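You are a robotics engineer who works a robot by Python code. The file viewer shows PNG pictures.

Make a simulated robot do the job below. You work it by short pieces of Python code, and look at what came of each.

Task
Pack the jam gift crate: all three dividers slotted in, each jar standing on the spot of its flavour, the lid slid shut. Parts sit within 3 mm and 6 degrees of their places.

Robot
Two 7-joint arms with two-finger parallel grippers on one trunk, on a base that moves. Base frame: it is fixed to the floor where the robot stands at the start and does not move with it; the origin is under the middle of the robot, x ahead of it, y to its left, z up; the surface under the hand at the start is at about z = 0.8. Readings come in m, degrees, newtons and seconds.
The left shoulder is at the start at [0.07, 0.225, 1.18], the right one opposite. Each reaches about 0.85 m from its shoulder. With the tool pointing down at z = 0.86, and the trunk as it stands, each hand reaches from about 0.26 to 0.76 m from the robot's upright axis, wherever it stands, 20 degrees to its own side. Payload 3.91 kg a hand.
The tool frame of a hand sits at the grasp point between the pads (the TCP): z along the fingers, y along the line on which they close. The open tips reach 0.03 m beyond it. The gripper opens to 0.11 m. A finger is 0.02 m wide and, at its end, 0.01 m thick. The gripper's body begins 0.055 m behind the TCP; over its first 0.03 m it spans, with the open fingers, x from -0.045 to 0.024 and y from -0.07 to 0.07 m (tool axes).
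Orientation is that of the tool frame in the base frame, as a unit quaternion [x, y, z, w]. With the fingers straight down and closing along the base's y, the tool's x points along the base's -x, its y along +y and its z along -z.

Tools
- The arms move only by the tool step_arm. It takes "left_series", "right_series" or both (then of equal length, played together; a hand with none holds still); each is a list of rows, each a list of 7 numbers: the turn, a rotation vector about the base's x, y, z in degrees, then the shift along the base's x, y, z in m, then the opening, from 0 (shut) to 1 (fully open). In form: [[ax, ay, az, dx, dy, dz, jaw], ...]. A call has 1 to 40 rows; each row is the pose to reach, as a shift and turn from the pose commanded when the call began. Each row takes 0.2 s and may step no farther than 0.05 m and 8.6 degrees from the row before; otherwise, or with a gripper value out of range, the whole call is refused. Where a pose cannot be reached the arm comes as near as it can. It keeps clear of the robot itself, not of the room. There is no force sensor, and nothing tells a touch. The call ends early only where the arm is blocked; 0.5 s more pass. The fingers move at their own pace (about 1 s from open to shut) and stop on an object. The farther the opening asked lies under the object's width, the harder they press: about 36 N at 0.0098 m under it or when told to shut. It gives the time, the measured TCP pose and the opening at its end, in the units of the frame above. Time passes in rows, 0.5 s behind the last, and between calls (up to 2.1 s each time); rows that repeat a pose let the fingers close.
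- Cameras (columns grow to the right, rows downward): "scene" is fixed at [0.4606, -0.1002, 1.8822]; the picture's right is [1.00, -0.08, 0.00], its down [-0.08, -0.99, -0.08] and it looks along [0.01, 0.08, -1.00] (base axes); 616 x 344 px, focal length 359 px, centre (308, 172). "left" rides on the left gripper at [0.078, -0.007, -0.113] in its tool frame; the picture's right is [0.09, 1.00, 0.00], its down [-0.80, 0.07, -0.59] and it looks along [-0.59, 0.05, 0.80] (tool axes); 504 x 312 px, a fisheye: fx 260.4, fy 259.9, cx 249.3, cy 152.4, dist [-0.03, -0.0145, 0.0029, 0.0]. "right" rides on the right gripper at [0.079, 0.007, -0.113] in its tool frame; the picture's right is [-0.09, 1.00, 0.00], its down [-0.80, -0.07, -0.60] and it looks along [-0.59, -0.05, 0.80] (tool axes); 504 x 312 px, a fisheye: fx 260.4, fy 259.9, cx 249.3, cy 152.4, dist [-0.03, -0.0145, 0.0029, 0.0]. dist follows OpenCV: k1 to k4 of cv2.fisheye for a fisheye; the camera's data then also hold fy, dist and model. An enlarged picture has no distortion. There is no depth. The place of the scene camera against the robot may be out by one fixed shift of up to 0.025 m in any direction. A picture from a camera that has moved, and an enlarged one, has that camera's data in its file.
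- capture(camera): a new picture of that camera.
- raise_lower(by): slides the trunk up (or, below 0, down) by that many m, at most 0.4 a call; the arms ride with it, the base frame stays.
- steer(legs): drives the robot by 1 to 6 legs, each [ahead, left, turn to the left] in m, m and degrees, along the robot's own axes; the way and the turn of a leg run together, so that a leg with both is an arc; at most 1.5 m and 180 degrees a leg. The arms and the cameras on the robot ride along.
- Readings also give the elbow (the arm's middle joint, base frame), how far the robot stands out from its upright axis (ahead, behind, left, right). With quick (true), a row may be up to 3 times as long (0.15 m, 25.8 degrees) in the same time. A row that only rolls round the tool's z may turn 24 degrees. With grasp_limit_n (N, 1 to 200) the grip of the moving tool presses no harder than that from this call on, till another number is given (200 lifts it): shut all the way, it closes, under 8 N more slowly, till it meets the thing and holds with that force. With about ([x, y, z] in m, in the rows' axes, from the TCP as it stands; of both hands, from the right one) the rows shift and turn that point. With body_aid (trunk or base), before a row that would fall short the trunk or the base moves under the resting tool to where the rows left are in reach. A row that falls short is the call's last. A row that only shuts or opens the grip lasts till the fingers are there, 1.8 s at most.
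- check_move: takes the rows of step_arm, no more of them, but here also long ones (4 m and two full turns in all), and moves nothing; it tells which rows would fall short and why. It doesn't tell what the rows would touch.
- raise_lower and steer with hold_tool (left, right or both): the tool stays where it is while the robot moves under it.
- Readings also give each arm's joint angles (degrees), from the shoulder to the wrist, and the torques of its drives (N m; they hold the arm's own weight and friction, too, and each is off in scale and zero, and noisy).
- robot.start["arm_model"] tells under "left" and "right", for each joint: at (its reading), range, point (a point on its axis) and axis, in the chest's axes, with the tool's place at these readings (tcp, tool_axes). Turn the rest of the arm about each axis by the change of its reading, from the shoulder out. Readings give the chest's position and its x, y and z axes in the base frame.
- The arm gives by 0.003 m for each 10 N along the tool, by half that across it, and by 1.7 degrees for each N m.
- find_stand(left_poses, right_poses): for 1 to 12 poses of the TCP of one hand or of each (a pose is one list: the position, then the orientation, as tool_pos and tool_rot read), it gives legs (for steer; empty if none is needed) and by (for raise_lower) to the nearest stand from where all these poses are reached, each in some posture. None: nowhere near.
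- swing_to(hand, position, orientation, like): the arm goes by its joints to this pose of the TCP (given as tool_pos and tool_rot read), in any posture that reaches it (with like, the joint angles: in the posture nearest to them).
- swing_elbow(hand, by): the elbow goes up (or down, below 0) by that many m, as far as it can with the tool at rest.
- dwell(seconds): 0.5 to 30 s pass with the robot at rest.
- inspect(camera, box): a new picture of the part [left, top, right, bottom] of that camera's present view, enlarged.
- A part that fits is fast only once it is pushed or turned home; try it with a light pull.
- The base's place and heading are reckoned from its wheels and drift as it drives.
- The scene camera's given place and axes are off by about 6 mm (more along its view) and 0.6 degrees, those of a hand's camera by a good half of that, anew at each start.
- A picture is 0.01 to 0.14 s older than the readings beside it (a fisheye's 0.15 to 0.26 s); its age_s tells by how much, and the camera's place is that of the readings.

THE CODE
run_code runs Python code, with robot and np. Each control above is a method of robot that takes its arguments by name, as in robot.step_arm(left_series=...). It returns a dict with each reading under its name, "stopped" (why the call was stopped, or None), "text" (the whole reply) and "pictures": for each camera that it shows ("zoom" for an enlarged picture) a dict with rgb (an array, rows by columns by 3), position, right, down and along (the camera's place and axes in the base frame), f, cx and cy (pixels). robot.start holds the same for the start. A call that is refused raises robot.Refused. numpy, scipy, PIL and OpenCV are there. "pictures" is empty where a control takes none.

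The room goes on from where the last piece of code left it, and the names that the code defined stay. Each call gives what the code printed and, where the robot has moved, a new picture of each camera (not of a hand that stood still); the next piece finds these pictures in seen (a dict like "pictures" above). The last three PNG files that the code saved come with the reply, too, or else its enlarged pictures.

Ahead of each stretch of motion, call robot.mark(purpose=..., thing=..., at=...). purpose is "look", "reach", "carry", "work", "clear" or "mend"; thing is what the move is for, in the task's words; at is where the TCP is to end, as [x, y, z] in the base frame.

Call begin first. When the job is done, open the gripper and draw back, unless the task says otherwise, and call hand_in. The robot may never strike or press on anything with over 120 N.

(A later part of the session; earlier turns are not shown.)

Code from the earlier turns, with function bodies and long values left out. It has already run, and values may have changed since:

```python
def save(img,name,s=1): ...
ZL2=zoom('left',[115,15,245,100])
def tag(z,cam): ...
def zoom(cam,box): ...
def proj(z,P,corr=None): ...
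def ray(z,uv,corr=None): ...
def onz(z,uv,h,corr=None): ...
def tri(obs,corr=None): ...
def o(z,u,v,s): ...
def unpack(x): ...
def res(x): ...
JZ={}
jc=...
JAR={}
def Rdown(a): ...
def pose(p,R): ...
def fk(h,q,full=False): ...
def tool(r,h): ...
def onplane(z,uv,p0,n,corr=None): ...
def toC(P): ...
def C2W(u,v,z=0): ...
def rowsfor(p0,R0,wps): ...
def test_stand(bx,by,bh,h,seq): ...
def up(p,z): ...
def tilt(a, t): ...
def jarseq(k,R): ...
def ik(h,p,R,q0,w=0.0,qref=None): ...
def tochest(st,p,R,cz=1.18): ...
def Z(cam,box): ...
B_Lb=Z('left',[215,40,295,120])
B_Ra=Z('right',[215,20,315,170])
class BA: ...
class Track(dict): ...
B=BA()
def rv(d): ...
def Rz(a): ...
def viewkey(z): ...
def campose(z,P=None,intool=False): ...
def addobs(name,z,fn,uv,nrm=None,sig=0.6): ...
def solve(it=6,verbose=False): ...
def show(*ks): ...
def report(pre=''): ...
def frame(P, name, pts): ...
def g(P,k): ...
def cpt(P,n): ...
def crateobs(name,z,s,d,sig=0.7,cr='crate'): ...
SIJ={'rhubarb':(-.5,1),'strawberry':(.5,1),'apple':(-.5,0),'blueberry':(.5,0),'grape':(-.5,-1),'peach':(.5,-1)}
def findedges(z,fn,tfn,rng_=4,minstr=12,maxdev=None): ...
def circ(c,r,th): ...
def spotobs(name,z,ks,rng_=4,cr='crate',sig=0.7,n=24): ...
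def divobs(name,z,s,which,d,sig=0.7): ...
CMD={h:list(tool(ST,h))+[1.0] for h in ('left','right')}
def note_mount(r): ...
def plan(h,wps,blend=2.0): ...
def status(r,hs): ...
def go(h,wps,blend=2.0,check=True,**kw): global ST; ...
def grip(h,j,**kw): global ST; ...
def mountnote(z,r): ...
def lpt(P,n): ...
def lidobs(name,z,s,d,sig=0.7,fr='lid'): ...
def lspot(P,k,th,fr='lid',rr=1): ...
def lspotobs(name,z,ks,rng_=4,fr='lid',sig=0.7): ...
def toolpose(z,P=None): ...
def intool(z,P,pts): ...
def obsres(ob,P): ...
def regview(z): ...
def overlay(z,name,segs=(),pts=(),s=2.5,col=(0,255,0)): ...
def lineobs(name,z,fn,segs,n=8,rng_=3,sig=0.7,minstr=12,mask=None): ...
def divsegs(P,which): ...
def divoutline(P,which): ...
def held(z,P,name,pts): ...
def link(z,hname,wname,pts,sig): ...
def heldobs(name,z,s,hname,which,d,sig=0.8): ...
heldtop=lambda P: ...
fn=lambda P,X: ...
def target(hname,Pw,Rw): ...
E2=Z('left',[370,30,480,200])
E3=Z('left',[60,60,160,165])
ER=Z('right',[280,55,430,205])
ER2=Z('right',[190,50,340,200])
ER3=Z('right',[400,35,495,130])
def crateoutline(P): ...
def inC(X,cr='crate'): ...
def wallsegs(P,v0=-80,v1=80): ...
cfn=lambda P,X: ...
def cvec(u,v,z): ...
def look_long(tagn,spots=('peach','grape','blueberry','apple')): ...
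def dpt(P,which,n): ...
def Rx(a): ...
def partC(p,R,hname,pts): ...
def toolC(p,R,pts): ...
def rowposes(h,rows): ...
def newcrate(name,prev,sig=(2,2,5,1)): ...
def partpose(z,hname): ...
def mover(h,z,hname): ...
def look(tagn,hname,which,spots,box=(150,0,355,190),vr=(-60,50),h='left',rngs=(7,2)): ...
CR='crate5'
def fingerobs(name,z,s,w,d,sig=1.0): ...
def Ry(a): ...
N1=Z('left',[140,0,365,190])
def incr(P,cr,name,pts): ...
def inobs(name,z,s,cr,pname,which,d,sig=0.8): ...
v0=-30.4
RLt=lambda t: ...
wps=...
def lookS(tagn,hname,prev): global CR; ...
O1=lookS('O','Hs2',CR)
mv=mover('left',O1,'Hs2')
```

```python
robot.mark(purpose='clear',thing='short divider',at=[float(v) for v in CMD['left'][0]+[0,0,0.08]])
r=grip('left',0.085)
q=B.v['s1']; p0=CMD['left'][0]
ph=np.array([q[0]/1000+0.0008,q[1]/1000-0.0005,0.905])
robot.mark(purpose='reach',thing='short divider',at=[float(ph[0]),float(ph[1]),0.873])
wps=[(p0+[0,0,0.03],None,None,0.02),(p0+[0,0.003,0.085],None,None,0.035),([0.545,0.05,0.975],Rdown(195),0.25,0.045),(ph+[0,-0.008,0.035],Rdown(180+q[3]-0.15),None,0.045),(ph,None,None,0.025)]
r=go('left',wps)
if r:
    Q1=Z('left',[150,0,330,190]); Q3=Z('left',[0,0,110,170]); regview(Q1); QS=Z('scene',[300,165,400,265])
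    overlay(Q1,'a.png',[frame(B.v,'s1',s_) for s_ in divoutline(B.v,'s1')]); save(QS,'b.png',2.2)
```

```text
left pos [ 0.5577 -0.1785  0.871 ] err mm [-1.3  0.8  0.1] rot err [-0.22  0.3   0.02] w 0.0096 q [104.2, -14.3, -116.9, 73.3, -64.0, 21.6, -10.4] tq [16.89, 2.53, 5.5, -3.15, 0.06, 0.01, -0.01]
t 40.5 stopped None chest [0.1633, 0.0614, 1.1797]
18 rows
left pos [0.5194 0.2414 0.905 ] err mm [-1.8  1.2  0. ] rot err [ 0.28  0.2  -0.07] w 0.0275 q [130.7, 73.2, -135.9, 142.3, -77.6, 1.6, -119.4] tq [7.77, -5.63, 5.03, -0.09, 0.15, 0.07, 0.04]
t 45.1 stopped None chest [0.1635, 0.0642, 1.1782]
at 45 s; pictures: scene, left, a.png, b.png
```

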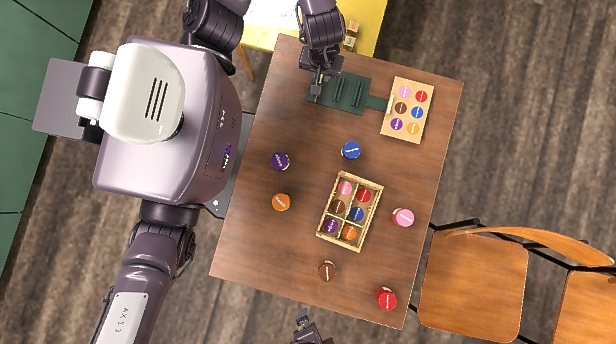

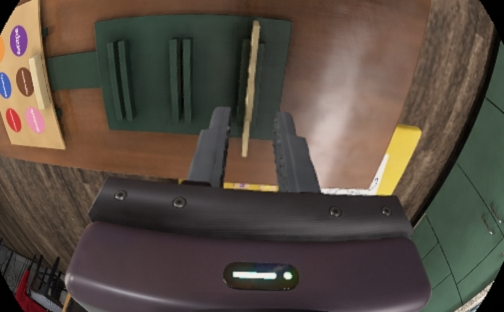

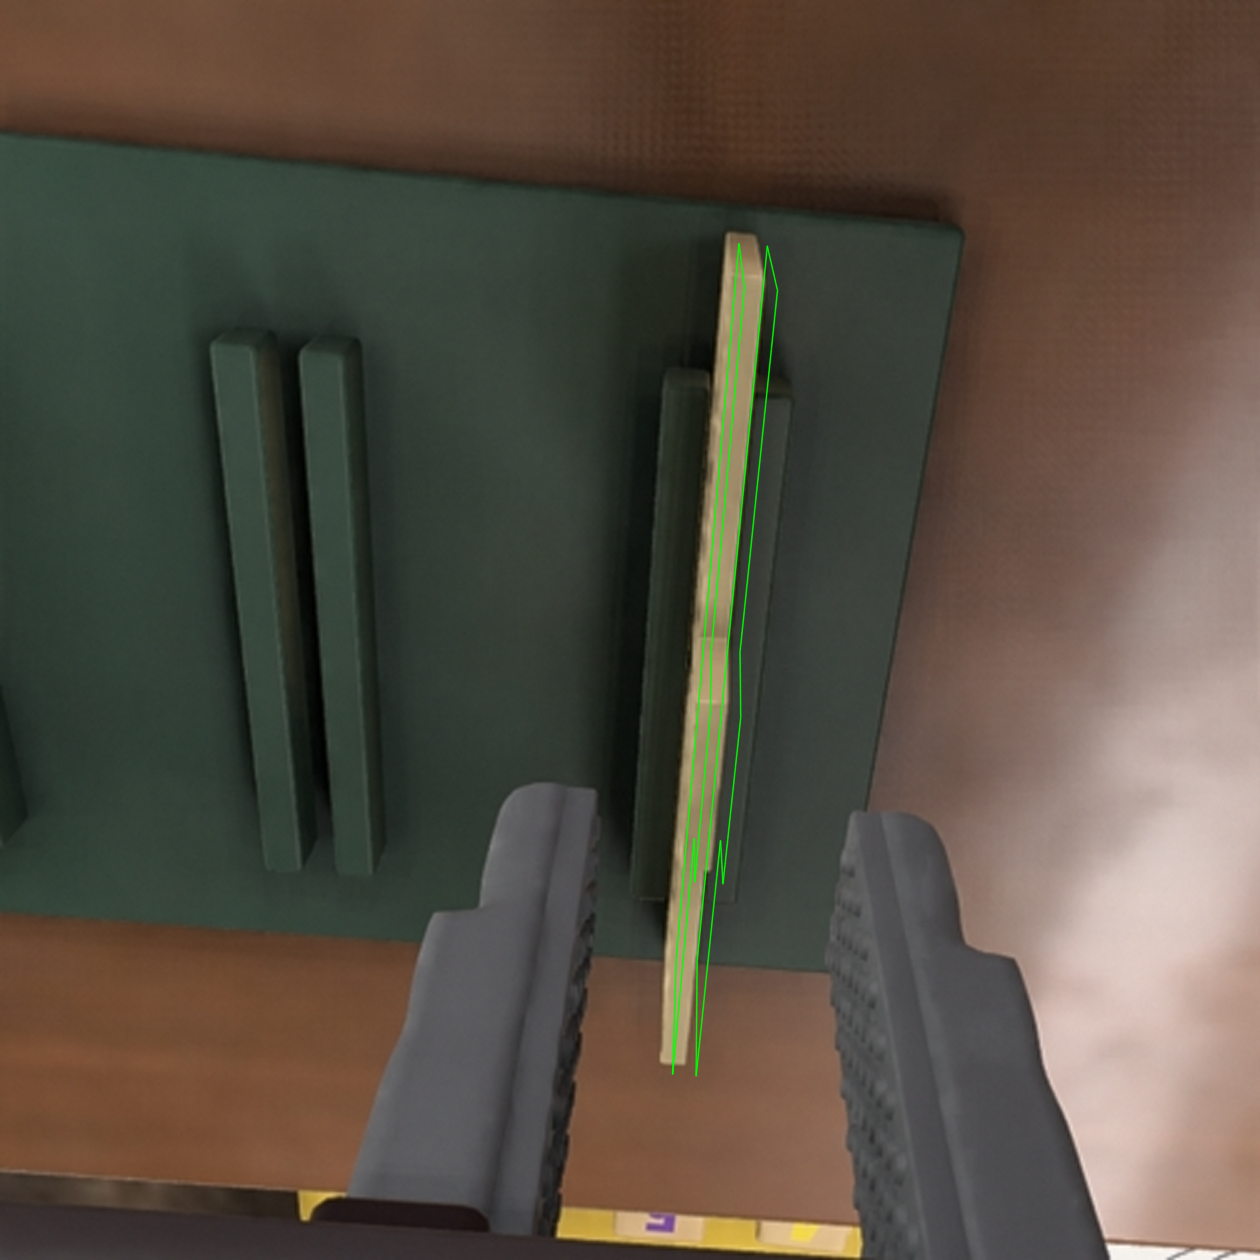

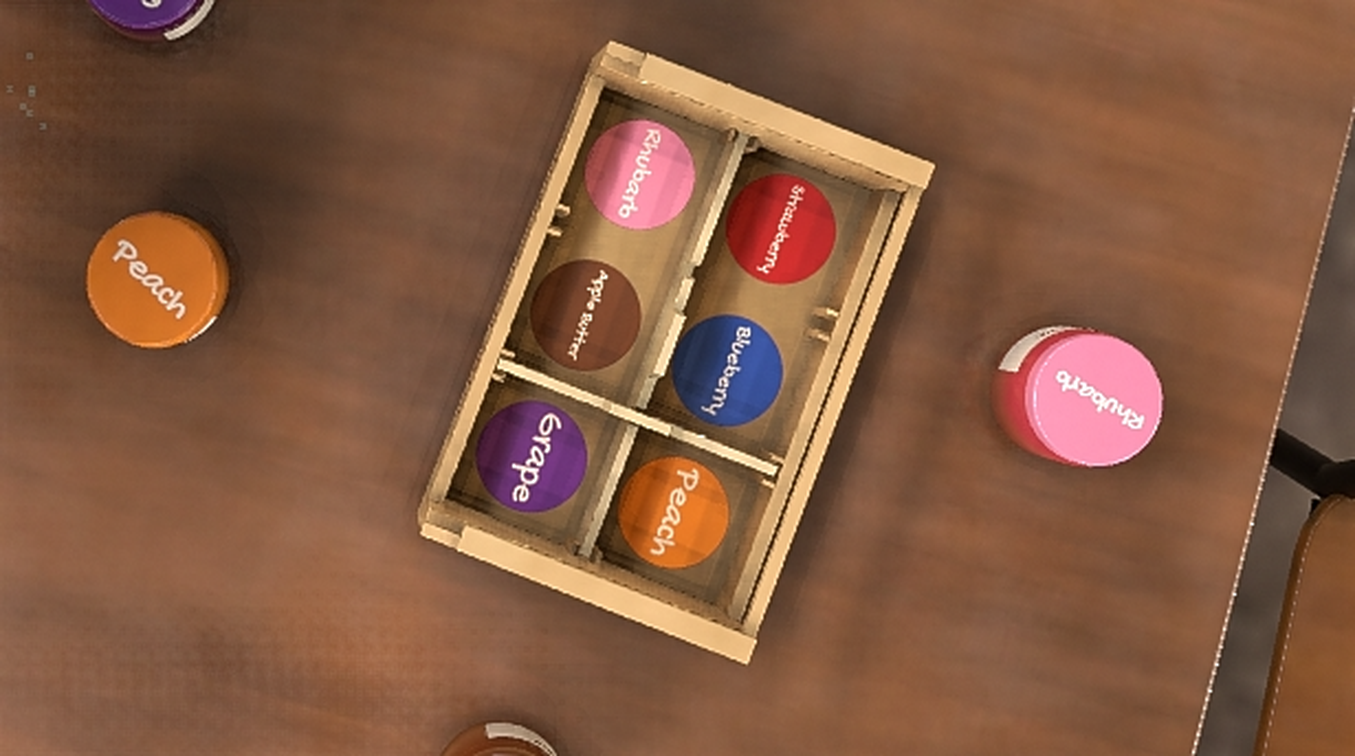

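```python
for k in B.sg:
    if k.startswith('n_'): B.sg[k][:3]=0.8
def regview(z): B.add(viewkey(z),[0]*6,np.r_[[.8]*3,[.08]*3])
divobs('d1Q',Q1,2.5,'s1',dict(topRf=(731,274),topRn=(764,277),botRf=(726,233),botRn=(755,235),tabRf=(696,701),tabRn=(727,703),tabLf=(680,869),tabLn=(709,871),topLf=(660,1062),topLn=(685,1064)))
solve(3); lspotobs('lsQ',Q3,['grape','apple','rhubarb','blueberry','strawberry'],4)
newcrate('crateQ',CR,(1.5,1.5,5,.5)); CR='crateQ'; spotobs('sQS',QS,SIJ,4,cr=CR); solve(3); spotobs('sQS',QS,SIJ,2,cr=CR); solve(3)
show('s1',viewkey(Q1),CR,'c_left'); report('d1Q'); report('lsQ')
p,R=toolpose(Q1); tb=frame(B.v,'s1',[0,0,43]); off=tb-(p+R@[0,0,0.05]); print(p,p-CMD['left'][0],off*1000,np.degrees(np.arctan2(R[1,1],R[0,1])))
tipz=(p+R@[0,0,g(B.v,'fz')/1000+0.0005])[2]; dz=(B.v['s1'][2]+37)/1000-tipz; print(dz)
assert abs(dz+0.032)<0.003 and np.linalg.norm(off[:2])<0.003
r=go('left',[(CMD['left'][0]+[off[0],off[1],dz],None,None,0.018)],blend=1.5)
r=grip('left',0.0)
R1=Z('left',[150,0,330,190]); R3=Z('left',[0,0,110,170]); regview(R1)
overlay(R1,'a.png',[frame(B.v,'s1',s_) for s_ in divoutline(B.v,'s1')])
```

```text
s1 [520.8  240.22 805.77 -19.75] +- [0.32 0.42 0.82 0.07]
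n_left_0.5003_0.1633_1.0162 [-1.    1.15  1.08 -0.04  0.03  0.03] +- [0.32 0.35 0.34 0.06 0.05 0.04]
crateQ [ 572.92 -151.32  805.67  -25.53] +- [0.25 0.28 0.75 0.07]
c_left [-1.09 -0.88 -6.92  0.2  -0.32 -0.19] +- [0.13 0.4  0.61 0.03 0.04 0.04]
d1Q 20 rms 0.31 max 0.57
lsQgrape 24 rms 0.65 max 3.07
lsQapple 24 rms 0.97 max 3.07
lsQrhubarb 24 rms 1.03 max 3.05
lsQblueberry 24 rms 0.87 max 3.13
lsQstrawberry 24 rms 0.26 max 0.48
[0.5195 0.2411 0.905 ] [-0.0016  0.0009 -0.    ] [ 1.4278 -1.0421 -6.2258] 160.02232336958576
-0.03241453295295427
4 rows
left pos [0.5204 0.2403 0.8729] err mm [-2.2  1.1  0.3] rot err [ 0.22  0.29 -0.07] w 0.0275 q [119.8, 72.8, -132.9, 139.6, -74.4, -5.0, -121.2] tq [9.11, -3.86, 5.23, 1.43, 0.03, -0.07, 0.03]
t 46.2 stopped None chest [0.1636, 0.0642, 1.1777]
left pos [0.5202 0.24   0.874 ] err mm [-2.4  0.8  1.4] rot err [ 0.22  0.29 -0.07] w 0.0027 q [119.9, 72.8, -132.9, 139.5, -74.4, -4.8, -121.3] tq [8.07, -4.78, 5.01, 0.78, 0.16, 0.02, 0.01]
t 47.0 stopped None chest [0.1633, 0.0642, 1.1778]
at 47 s; pictures: scene, left, a.png
```

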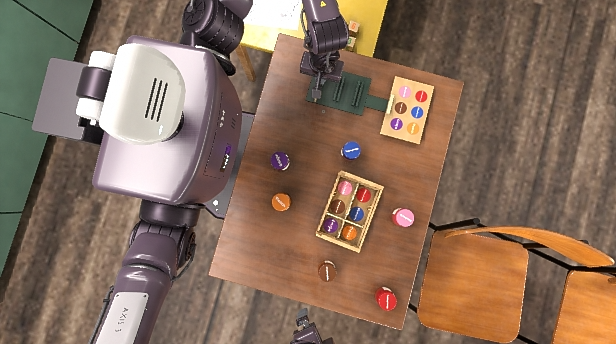

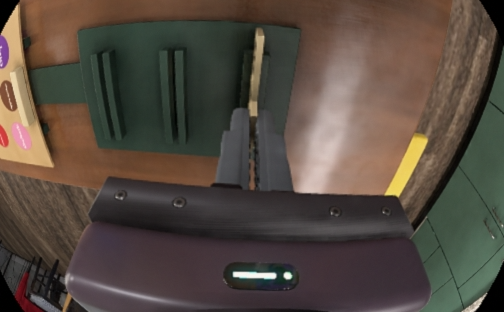

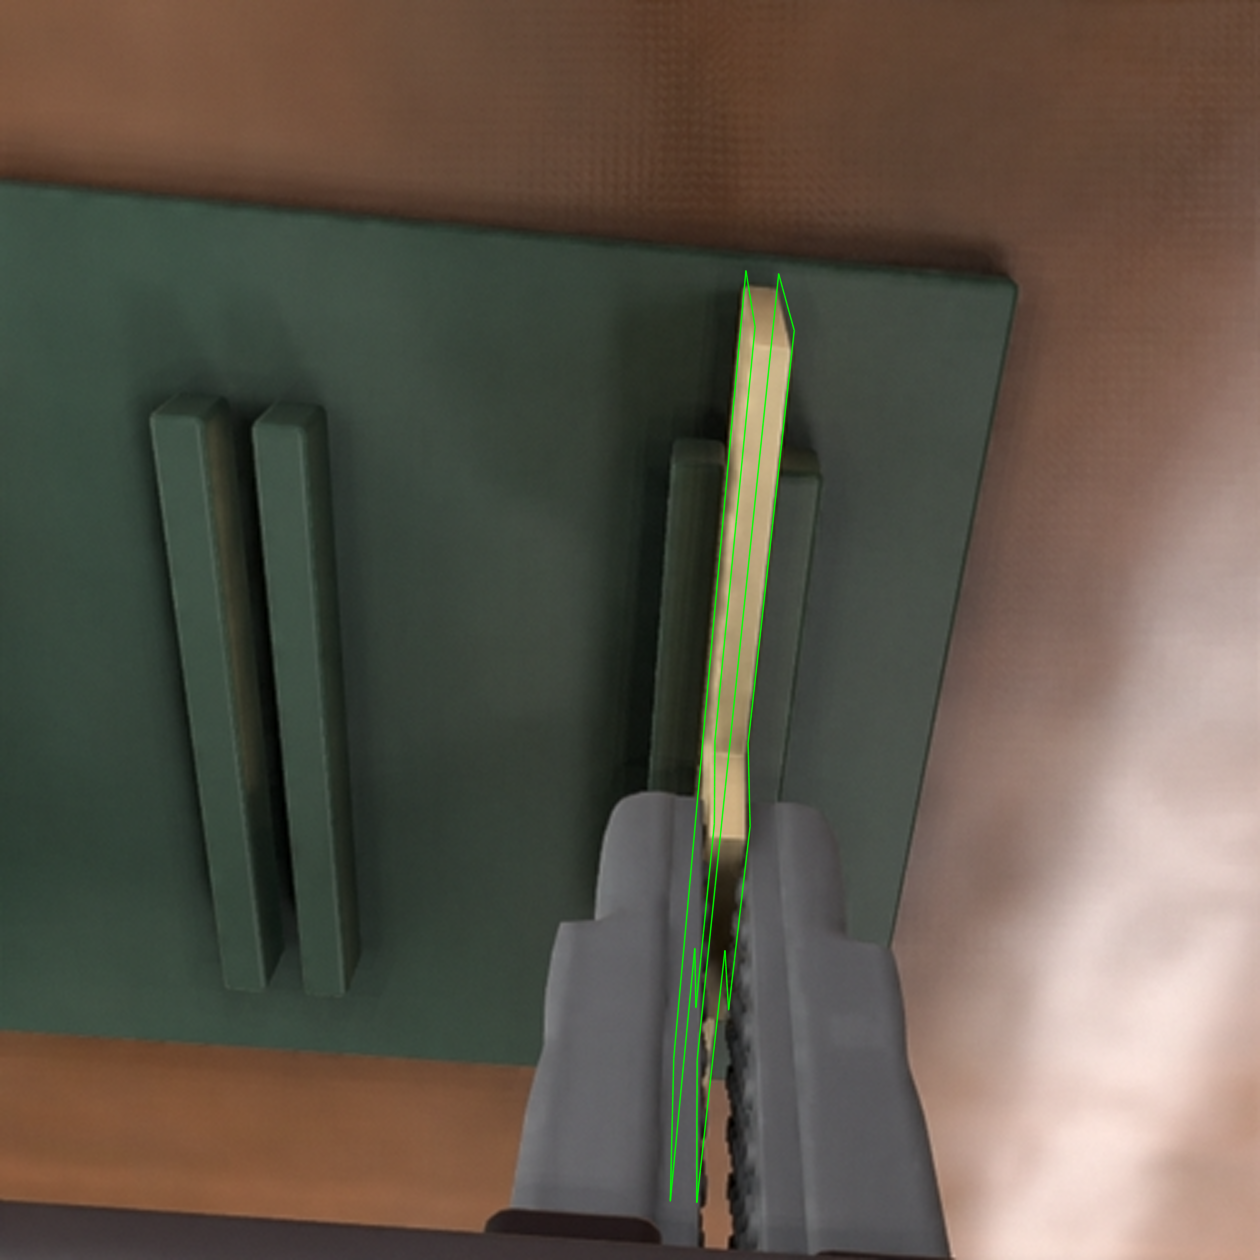

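```python
B.add('Hs1',[0,0,67,0,0,0],[5,0.4,5,.3,1,.3])
link(R1,'Hs1','s1',[[0,-57,0],[0,57,0]],[1.0,0.2,0.2])
heldobs('hr1',R1,2.5,'Hs1','s1',dict(topRf=(752,343),topRn=(792,346),botRf=(744,285),botRn=(777,288),tabRf=(709,837),tabRn=(745,839),tbbRf=(712,752),tbbRn=(745,754)))
solve(3); lspotobs('lsQ',Q3,['grape','apple','rhubarb','blueberry','strawberry'],2); lspotobs('lsR',R3,['apple','rhubarb','grape'],3); solve(3); show('Hs1',viewkey(R1)); report('hr'); report('lsR')
cy=B.v[CR][3]
pT,RT=target('Hs1',frame(B.v,CR,[-4,29.6,42]),Rz(cy)@RLt(3.0)); pT=pT+[0.0003,-0.0012,0]
robot.mark(purpose='carry',thing='short divider',at=[float(v) for v in target('Hs1',frame(B.v,CR,[0,29.6,0]),Rz(cy)@Rz(90))[0]])
p0=CMD['left'][0]
r=go('left',[(p0+[0,0,0.025],None,None,0.018),(p0+[0.004,-0.008,0.075],None,None,0.03),([0.55,0.10,0.98],Rdown(192),None,0.04),(pT+cvec(-3,0,65),RT,None,0.04),(pT+cvec(-1,0,35),None,None,0.018),(pT,None,None,0.012)])
if r: S1v=lookS('S','Hs1',CR)
```

```text
Hs1 [-0.65  0.01 67.03  0.12 -0.02 -0.09] +- [0.29 0.19 0.82 0.2  0.13 0.17]
n_left_0.5019_0.1644_0.9852 [-0.59 -1.07  0.18 -0.03 -0.07  0.  ] +- [0.41 0.35 0.38 0.06 0.06 0.04]
hr1 16 rms 0.31 max 0.74
lsRapple 20 rms 0.81 max 3.56
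lsRrhubarb 23 rms 0.67 max 2.62
lsRgrape 23 rms 0.13 max 0.40
21 rows
left pos [ 0.5841 -0.1245  0.9148] err mm [-2.1  1.2  0.3] rot err [ 0.06  0.16 -0.27] w 0.0027 q [110.1, -4.1, -116.1, 81.6, -66.0, 26.6, -14.0] tq [17.55, 2.9, 6.04, -2.9, 0.08, 0.0, 0.02]
t 52.1 stopped None chest [0.1644, 0.0606, 1.1802]
[[ 52.86  29.17  37.63]
 [ 54.61  29.18  71.58]
 [ -3.87  29.25  40.56]
 [-60.59  29.32  43.5 ]
 [ -1.28  29.26  90.5 ]]
n_left_0.6644_-0.1545_1.0230 [ 1.16 -0.77 -1.41 -0.01 -0.05  0.04] +- [0.42 0.59 0.29 0.07 0.07 0.07]
crateS [ 573.64 -151.29  806.04  -25.66] +- [0.35 0.58 0.72 0.08]
sSrhubarb 18 rms 0.38 max 0.80
sSstrawberry 20 rms 0.44 max 1.22
sSapple 12 rms 0.34 max 0.82
sSblueberry 20 rms 0.47 max 1.13
sSgrape 18 rms 0.52 max 0.89
sSpeach 16 rms 0.52 max 0.94
at 52 s; pictures: scene, left, a.png
```

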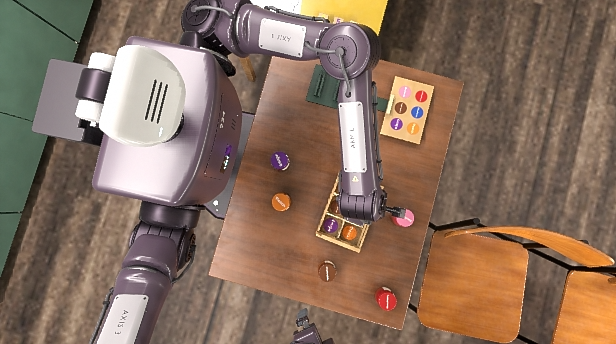

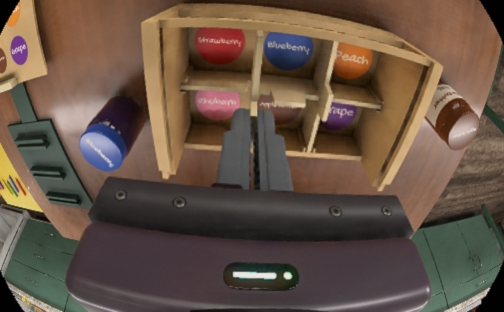

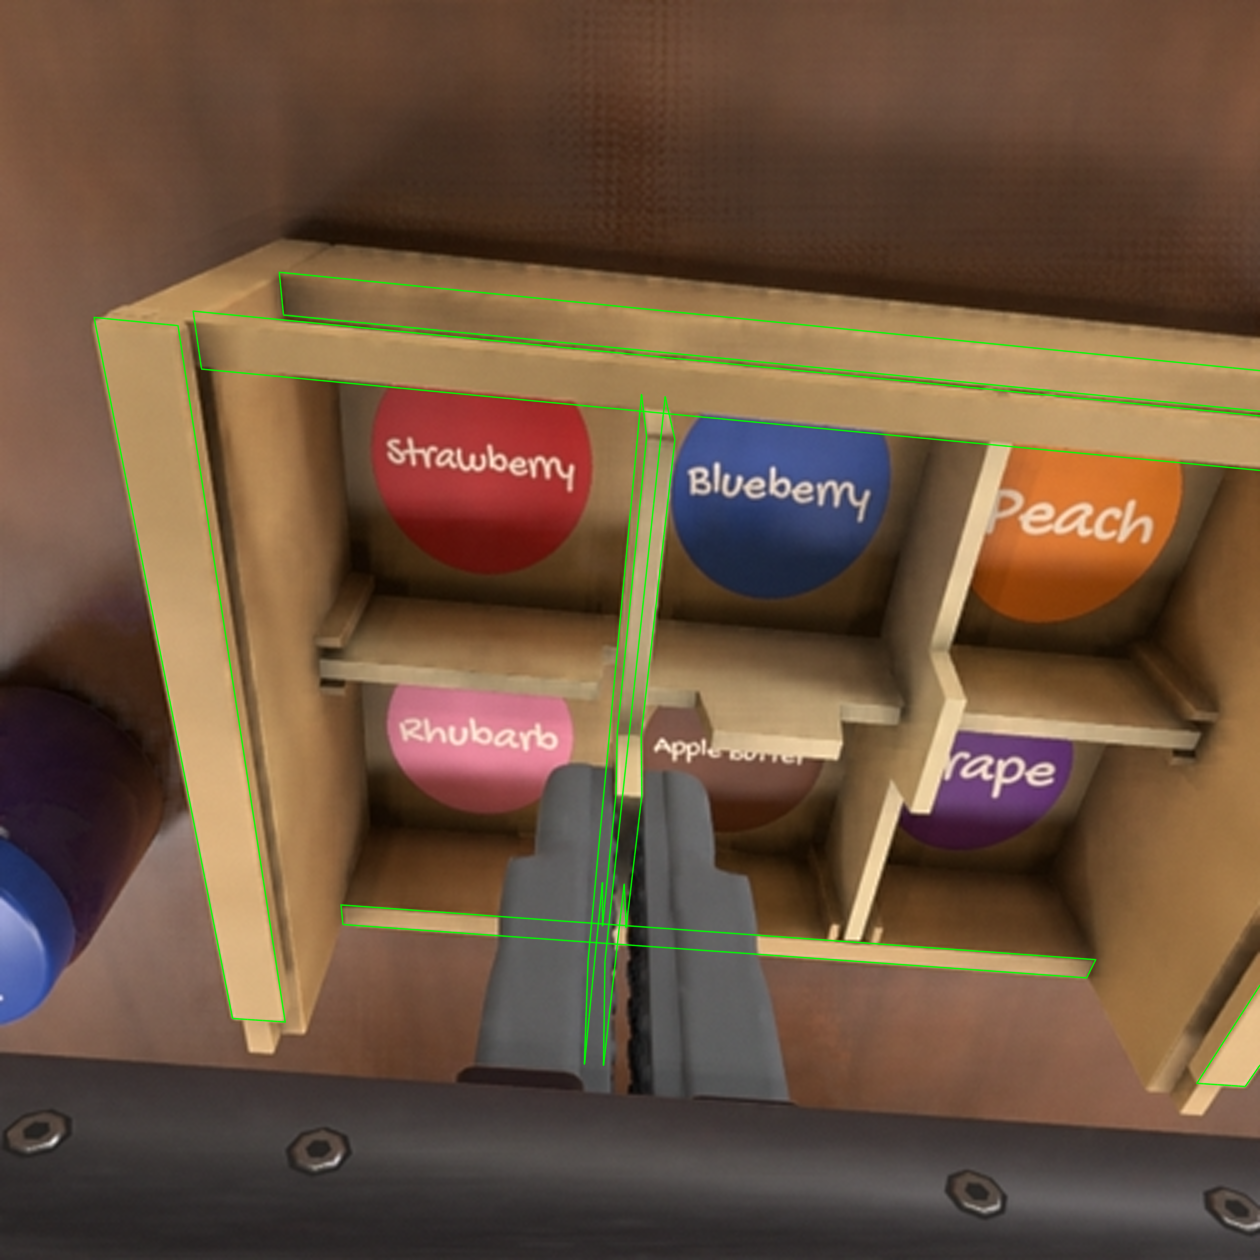

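```python
crateobs('cS',S1v,2.5,dict(Lcap_ni=(285,1022),Lcap_no=(233,1020),Ltop_no=(249,1052),Ltop_ni=(274,1053),Lled_ni=(305,1034),Lwall_no=(343,925),Rcap_ni=(1197,1083),Rcap_no=(1246,1088),Rtop_no=(1203,1115),Rtop_ni=(1180,1114),Rled_ni=(1148,1090),Lbot_fo=(279,238)),0.9,cr=CR)
solve(2); spotobs('sS',S1v,SIJ,2,cr=CR); solve(2); report('cS')
print(np.round(inC(held(S1v,B.v,'Hs1',[[0,-56.8,0],[0,-56.8,34],[0,0,0],[0,56.8,0],[0,0,50]]),CR),2))
mv=mover('left',S1v,'Hs1'); v0=29.7
wps=[(*mv([-2.2,v0,39],RLt(3.3)),None,0.003,0.7),(*mv([-2.0,v0,35.0],RLt(3.5)),None,0.004),(*mv([0.8,v0,32.5],RLt(3.5)),None,0.003,1.0),(*mv([0.8,v0,27],RLt(3.0)),None,0.004),(*mv([-0.3,v0,21],RLt(0)),None,0.004)]
r=go('left',wps,blend=0.8)
T1=lookS('T','Hs1',CR)
```

```text
cS 24 rms 0.28 max 0.75
[[ 52.83  29.16  37.59]
 [ 54.58  29.16  71.54]
 [ -3.9   29.24  40.52]
 [-60.62  29.33  43.45]
 [ -1.31  29.26  90.45]]
8 rows
left pos [ 0.5861 -0.1253  0.8951] err mm [-0.3  0.  -0. ] rot err [0.03 0.19 0.25] w 0.0027 q [108.3, -3.5, -116.7, 83.6, -63.9, 21.2, -11.8] tq [16.85, 1.95, 5.96, -3.16, 0.01, 0.0, 0.01]
t 54.0 stopped None chest [0.1643, 0.0608, 1.1802]
[[ 56.94  30.9   22.09]
 [ 57.03  30.98  56.09]
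 [  0.14  30.53  22.25]
 [-56.66  30.17  22.4 ]
 [  0.27  30.65  72.25]]
n_left_0.6604_-0.1522_1.0064 [ 1.47  0.03  0.88 -0.03 -0.04  0.04] +- [0.41 0.58 0.28 0.07 0.07 0.07]
crateT [ 573.25 -152.24  805.96  -25.66] +- [0.34 0.58 0.72 0.08]
sTrhubarb 13 rms 0.46 max 1.16
sTstrawberry 20 rms 0.47 max 1.39
sTapple 10 rms 0.43 max 0.85
sTblueberry 20 rms 0.39 max 1.09
sTgrape 14 rms 0.41 max 1.10
sTpeach 13 rms 0.33 max 0.76
at 54 s; pictures: scene, left, a.png
```

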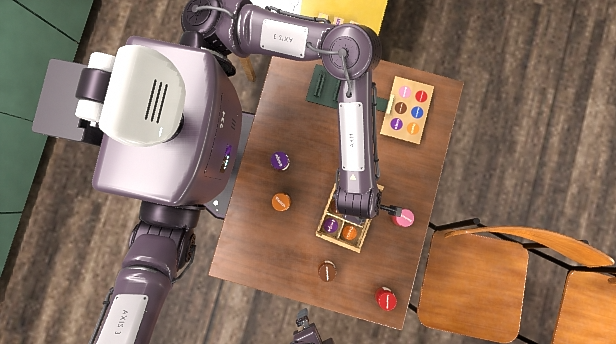

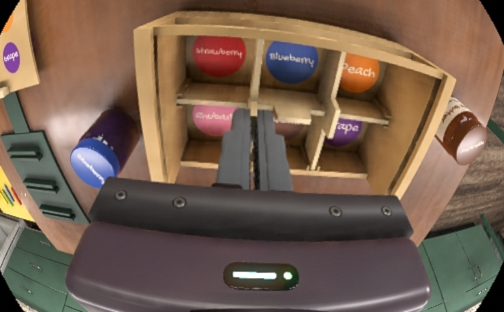

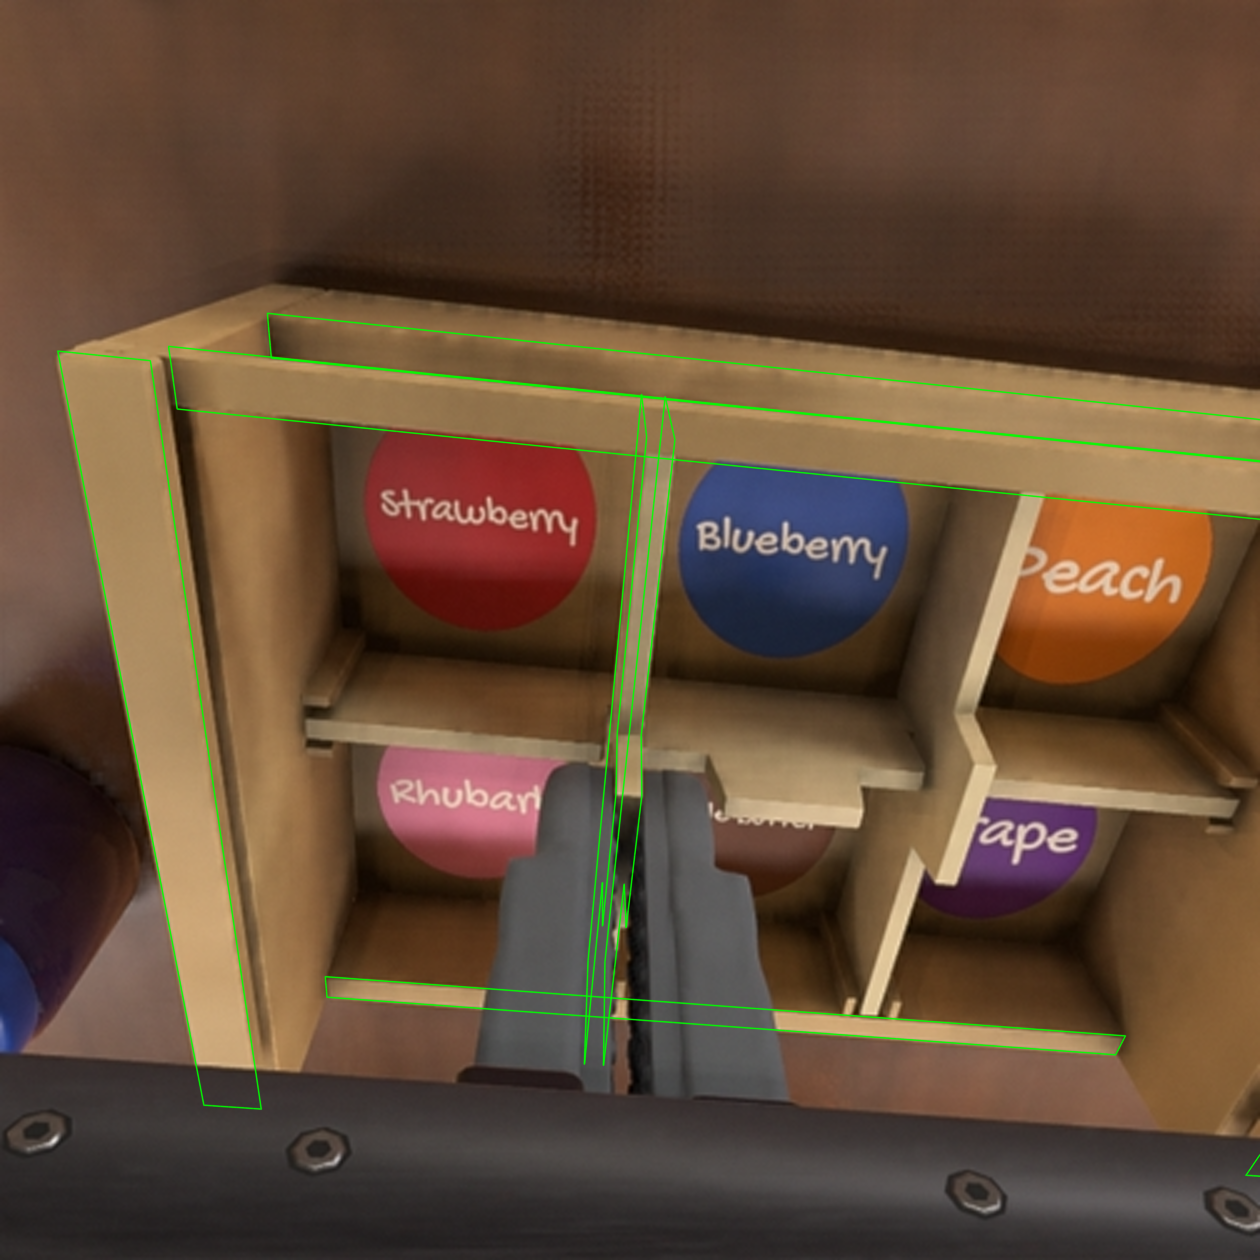

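```python
mv=mover('left',T1,'Hs1')
r=go('left',[(*mv([-0.3,30.1,12],RLt(0)),None,0.005),(*mv([-0.3,30.1,-1.0],RLt(0)),None,0.007)],blend=1.0)
U1=lookS('U','Hs1',CR)
```

```text
5 rows
left pos [ 0.5852 -0.1259  0.8739] err mm [-0.4 -0.3  2. ] rot err [0.26 0.09 0.26] w 0.0027 q [106.0, -4.4, -118.3, 82.6, -62.5, 19.2, -12.2] tq [14.94, 1.1, 4.87, -2.13, 0.23, -0.01, -0.03]
t 55.4 stopped None chest [0.164, 0.0609, 1.1803]
[[ 56.42  29.95   0.2 ]
 [ 56.33  29.84  34.2 ]
 [ -0.38  30.16   0.05]
 [-57.18  30.38  -0.09]
 [ -0.51  30.    50.05]]
n_left_0.6583_-0.1524_0.9872 [ 1.37 -0.81 -1.51 -0.02 -0.04  0.02] +- [0.41 0.58 0.27 0.07 0.07 0.07]
crateU [ 573.3  -152.02  806.16  -25.63] +- [0.34 0.58 0.71 0.08]
sUrhubarb 10 rms 0.23 max 0.40
sUstrawberry 20 rms 0.52 max 1.48
sUapple 8 rms 0.51 max 0.83
sUblueberry 19 rms 0.50 max 1.42
sUgrape 11 rms 0.30 max 0.47
sUpeach 11 rms 0.62 max 1.28
at 55 s; pictures: scene, left, a.png
```

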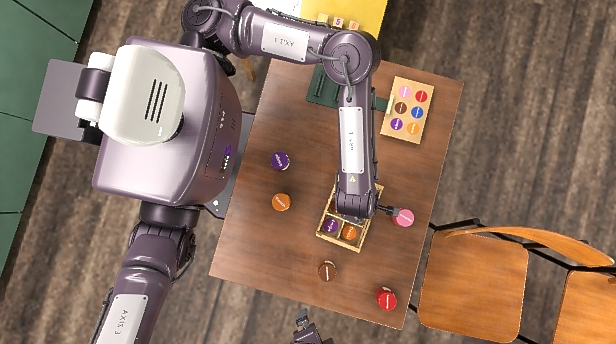

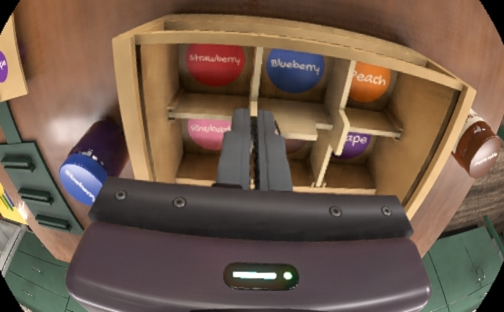

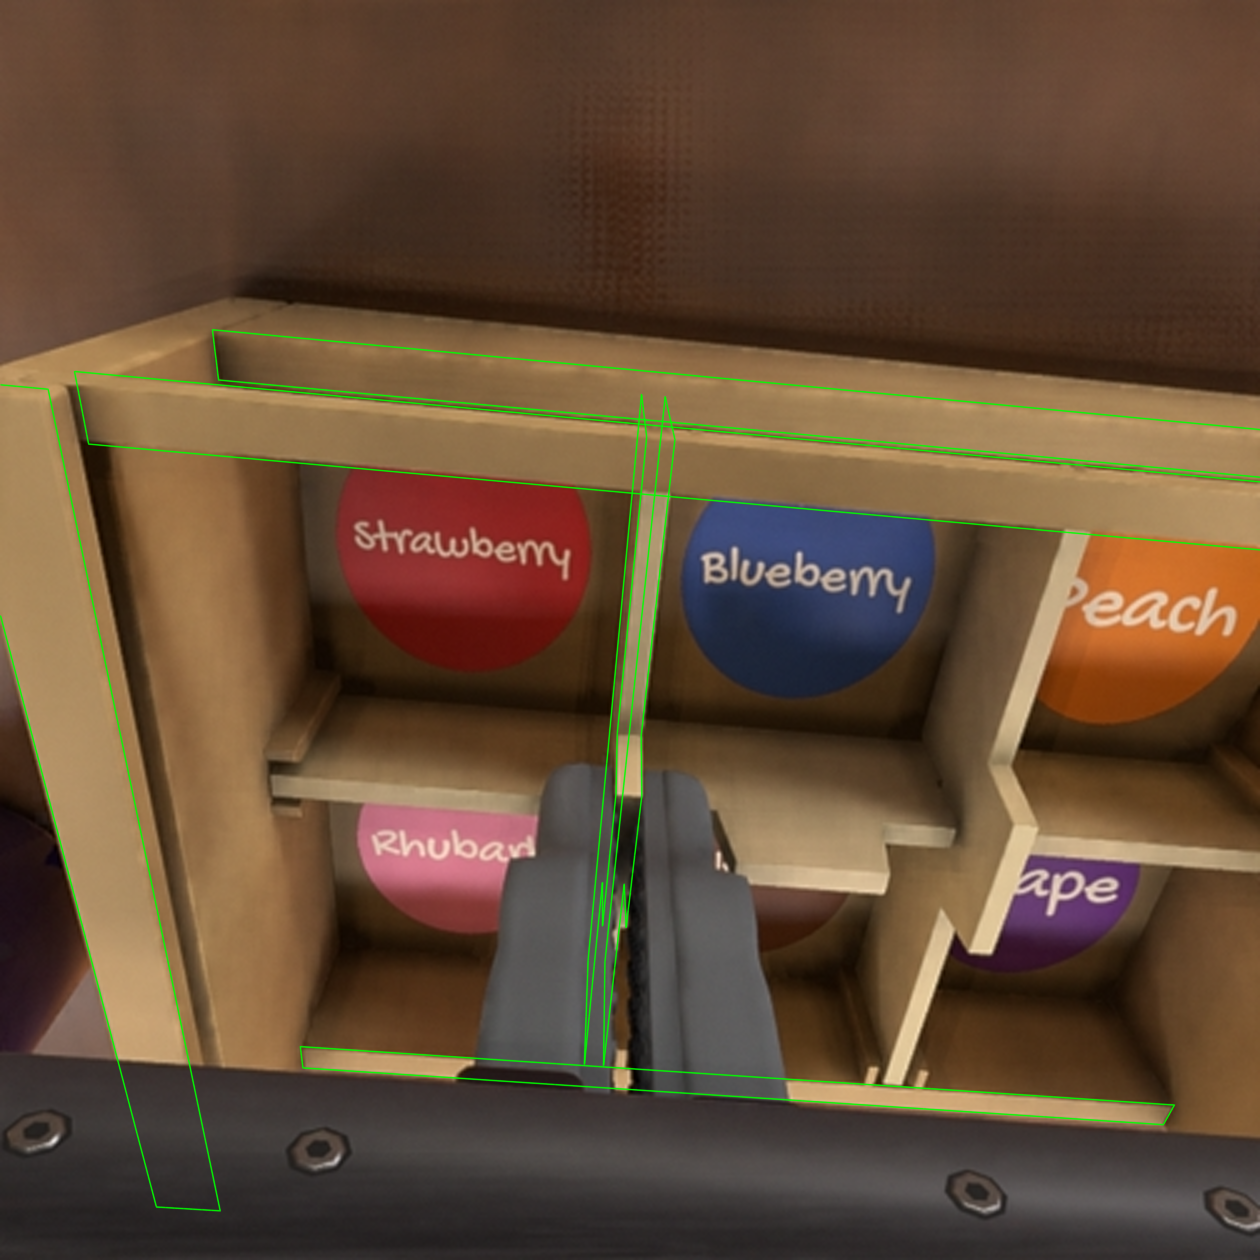

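```python
B.add('rc',24.6,2); B.add('hj',63,4); B.add('rb',26,2); B.add('hc',12,4)
def ztab(P): return P['crate'][2]+P['zb'][0]
for k in JAR: B.add('J'+k,JAR[k][:2]*1000+[-7,0],10)
def jtop(P,k,th,r=None,dz=0): return circ([*P['J'+k],ztab(P)+g(P,'hj')+dz],g(P,'rc') if r is None else r,th)/1000
def jcen(name,z,k,uv,sig=1.5): addobs(name,z,lambda P:jtop(P,k,np.zeros(1),0),uv,None,sig)
for i,(k,(U,V)) in enumerate(jc.items()): jcen('jc'+k,JZ[k],k,np.array([U/1.3-344*(i%3)+136,V/1.3-344*(i//3)]))
jcen('jcb',B_Lb,'blueberry',np.array([514,580])/2,3); jcen('jca',B_Ra,'apple',np.array([480,254])/2,2); jcen('jcs',B_Ra,'strawberry',np.array([370,899])/2,2)
solve(3)
def jarobs(name,z,k,rng_=3,span=75,sig=0.7):
    _,p=campose(z); d=B.v['J'+k]/1000-p[:2]; a0=np.arctan2(d[1],d[0]); th=a0+np.radians(np.linspace(-span,span,20))
    mk=lambda th:(lambda P:jtop(P,k,th))
    uv,nn,ok,_=findedges(z,mk(th),mk(th+.01),rng_,8)
    if ok.sum()>4: addobs(name,z,mk(th[ok]),uv[ok],nn[ok],sig)
JV=[(JZ[k],k) for k in JZ]+[(B_Lb,'blueberry'),(B_Ra,'strawberry'),(ZL2,'peach'),(ZL2,'grape'),(E2,'peach'),(E2,'grape'),(E3,'rhubarb'),(ER2,'strawberry'),(ER3,'peach'),(ER,'blueberry')]
for rep in (6,3,2):
    for i,(z,k) in enumerate(JV): jarobs('je%d'%i,z,k,rep,span=110 if z['cam']=='scene' else 75)
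    solve(2)
show('rc','hj','zb',*['J'+k for k in JAR]); report('je')
th=np.linspace(0,2*np.pi,60)
def jarlines(k,rb=26): return [jtop(B.v,k,th),jtop(B.v,k,th,None,-12),jtop(B.v,k,th,rb,-20),jtop(B.v,k,th,rb,-g(B.v,'hj')+3)]
overlay(E2,'a.png',jarlines('peach')+jarlines('grape')); overlay(E3,'b.png',jarlines('rhubarb')); overlay(B_Lb,'c.png',jarlines('blueberry'),s=2)
```

```text
rc [24.18] +- [0.04]
hj [64.58] +- [0.33]
zb [-5.52] +- [0.31]
Jgrape [384.     9.06] +- [0.27 0.3 ]
Jpeach [ 378.91 -111.07] +- [0.28 0.28]
Jblueberry [594.39  22.14] +- [0.23 0.27]
Jrhubarb [ 728.84 -182.73] +- [0.3  0.31]
Japple [ 496.08 -318.7 ] +- [0.32 0.35]
Jstrawberry [ 657.42 -409.15] +- [0.37 0.42]
je0 20 rms 0.58 max 0.88
je1 16 rms 0.67 max 1.47
je2 20 rms 0.42 max 1.36
je3 19 rms 0.45 max 1.40
je4 15 rms 0.97 max 1.63
je5 19 rms 0.43 max 1.36
je6 20 rms 0.21 max 0.53
je7 19 rms 0.56 max 1.54
je8 20 rms 0.24 max 0.55
je9 20 rms 0.33 max 0.51
je10 20 rms 0.11 max 0.24
je11 20 rms 0.23 max 0.36
je12 20 rms 0.16 max 0.34
je13 20 rms 0.41 max 1.04
je14 20 rms 0.19 max 0.49
je15 20 rms 0.09 max 0.21
at 55 s; pictures: a.png, b.png, c.png
```

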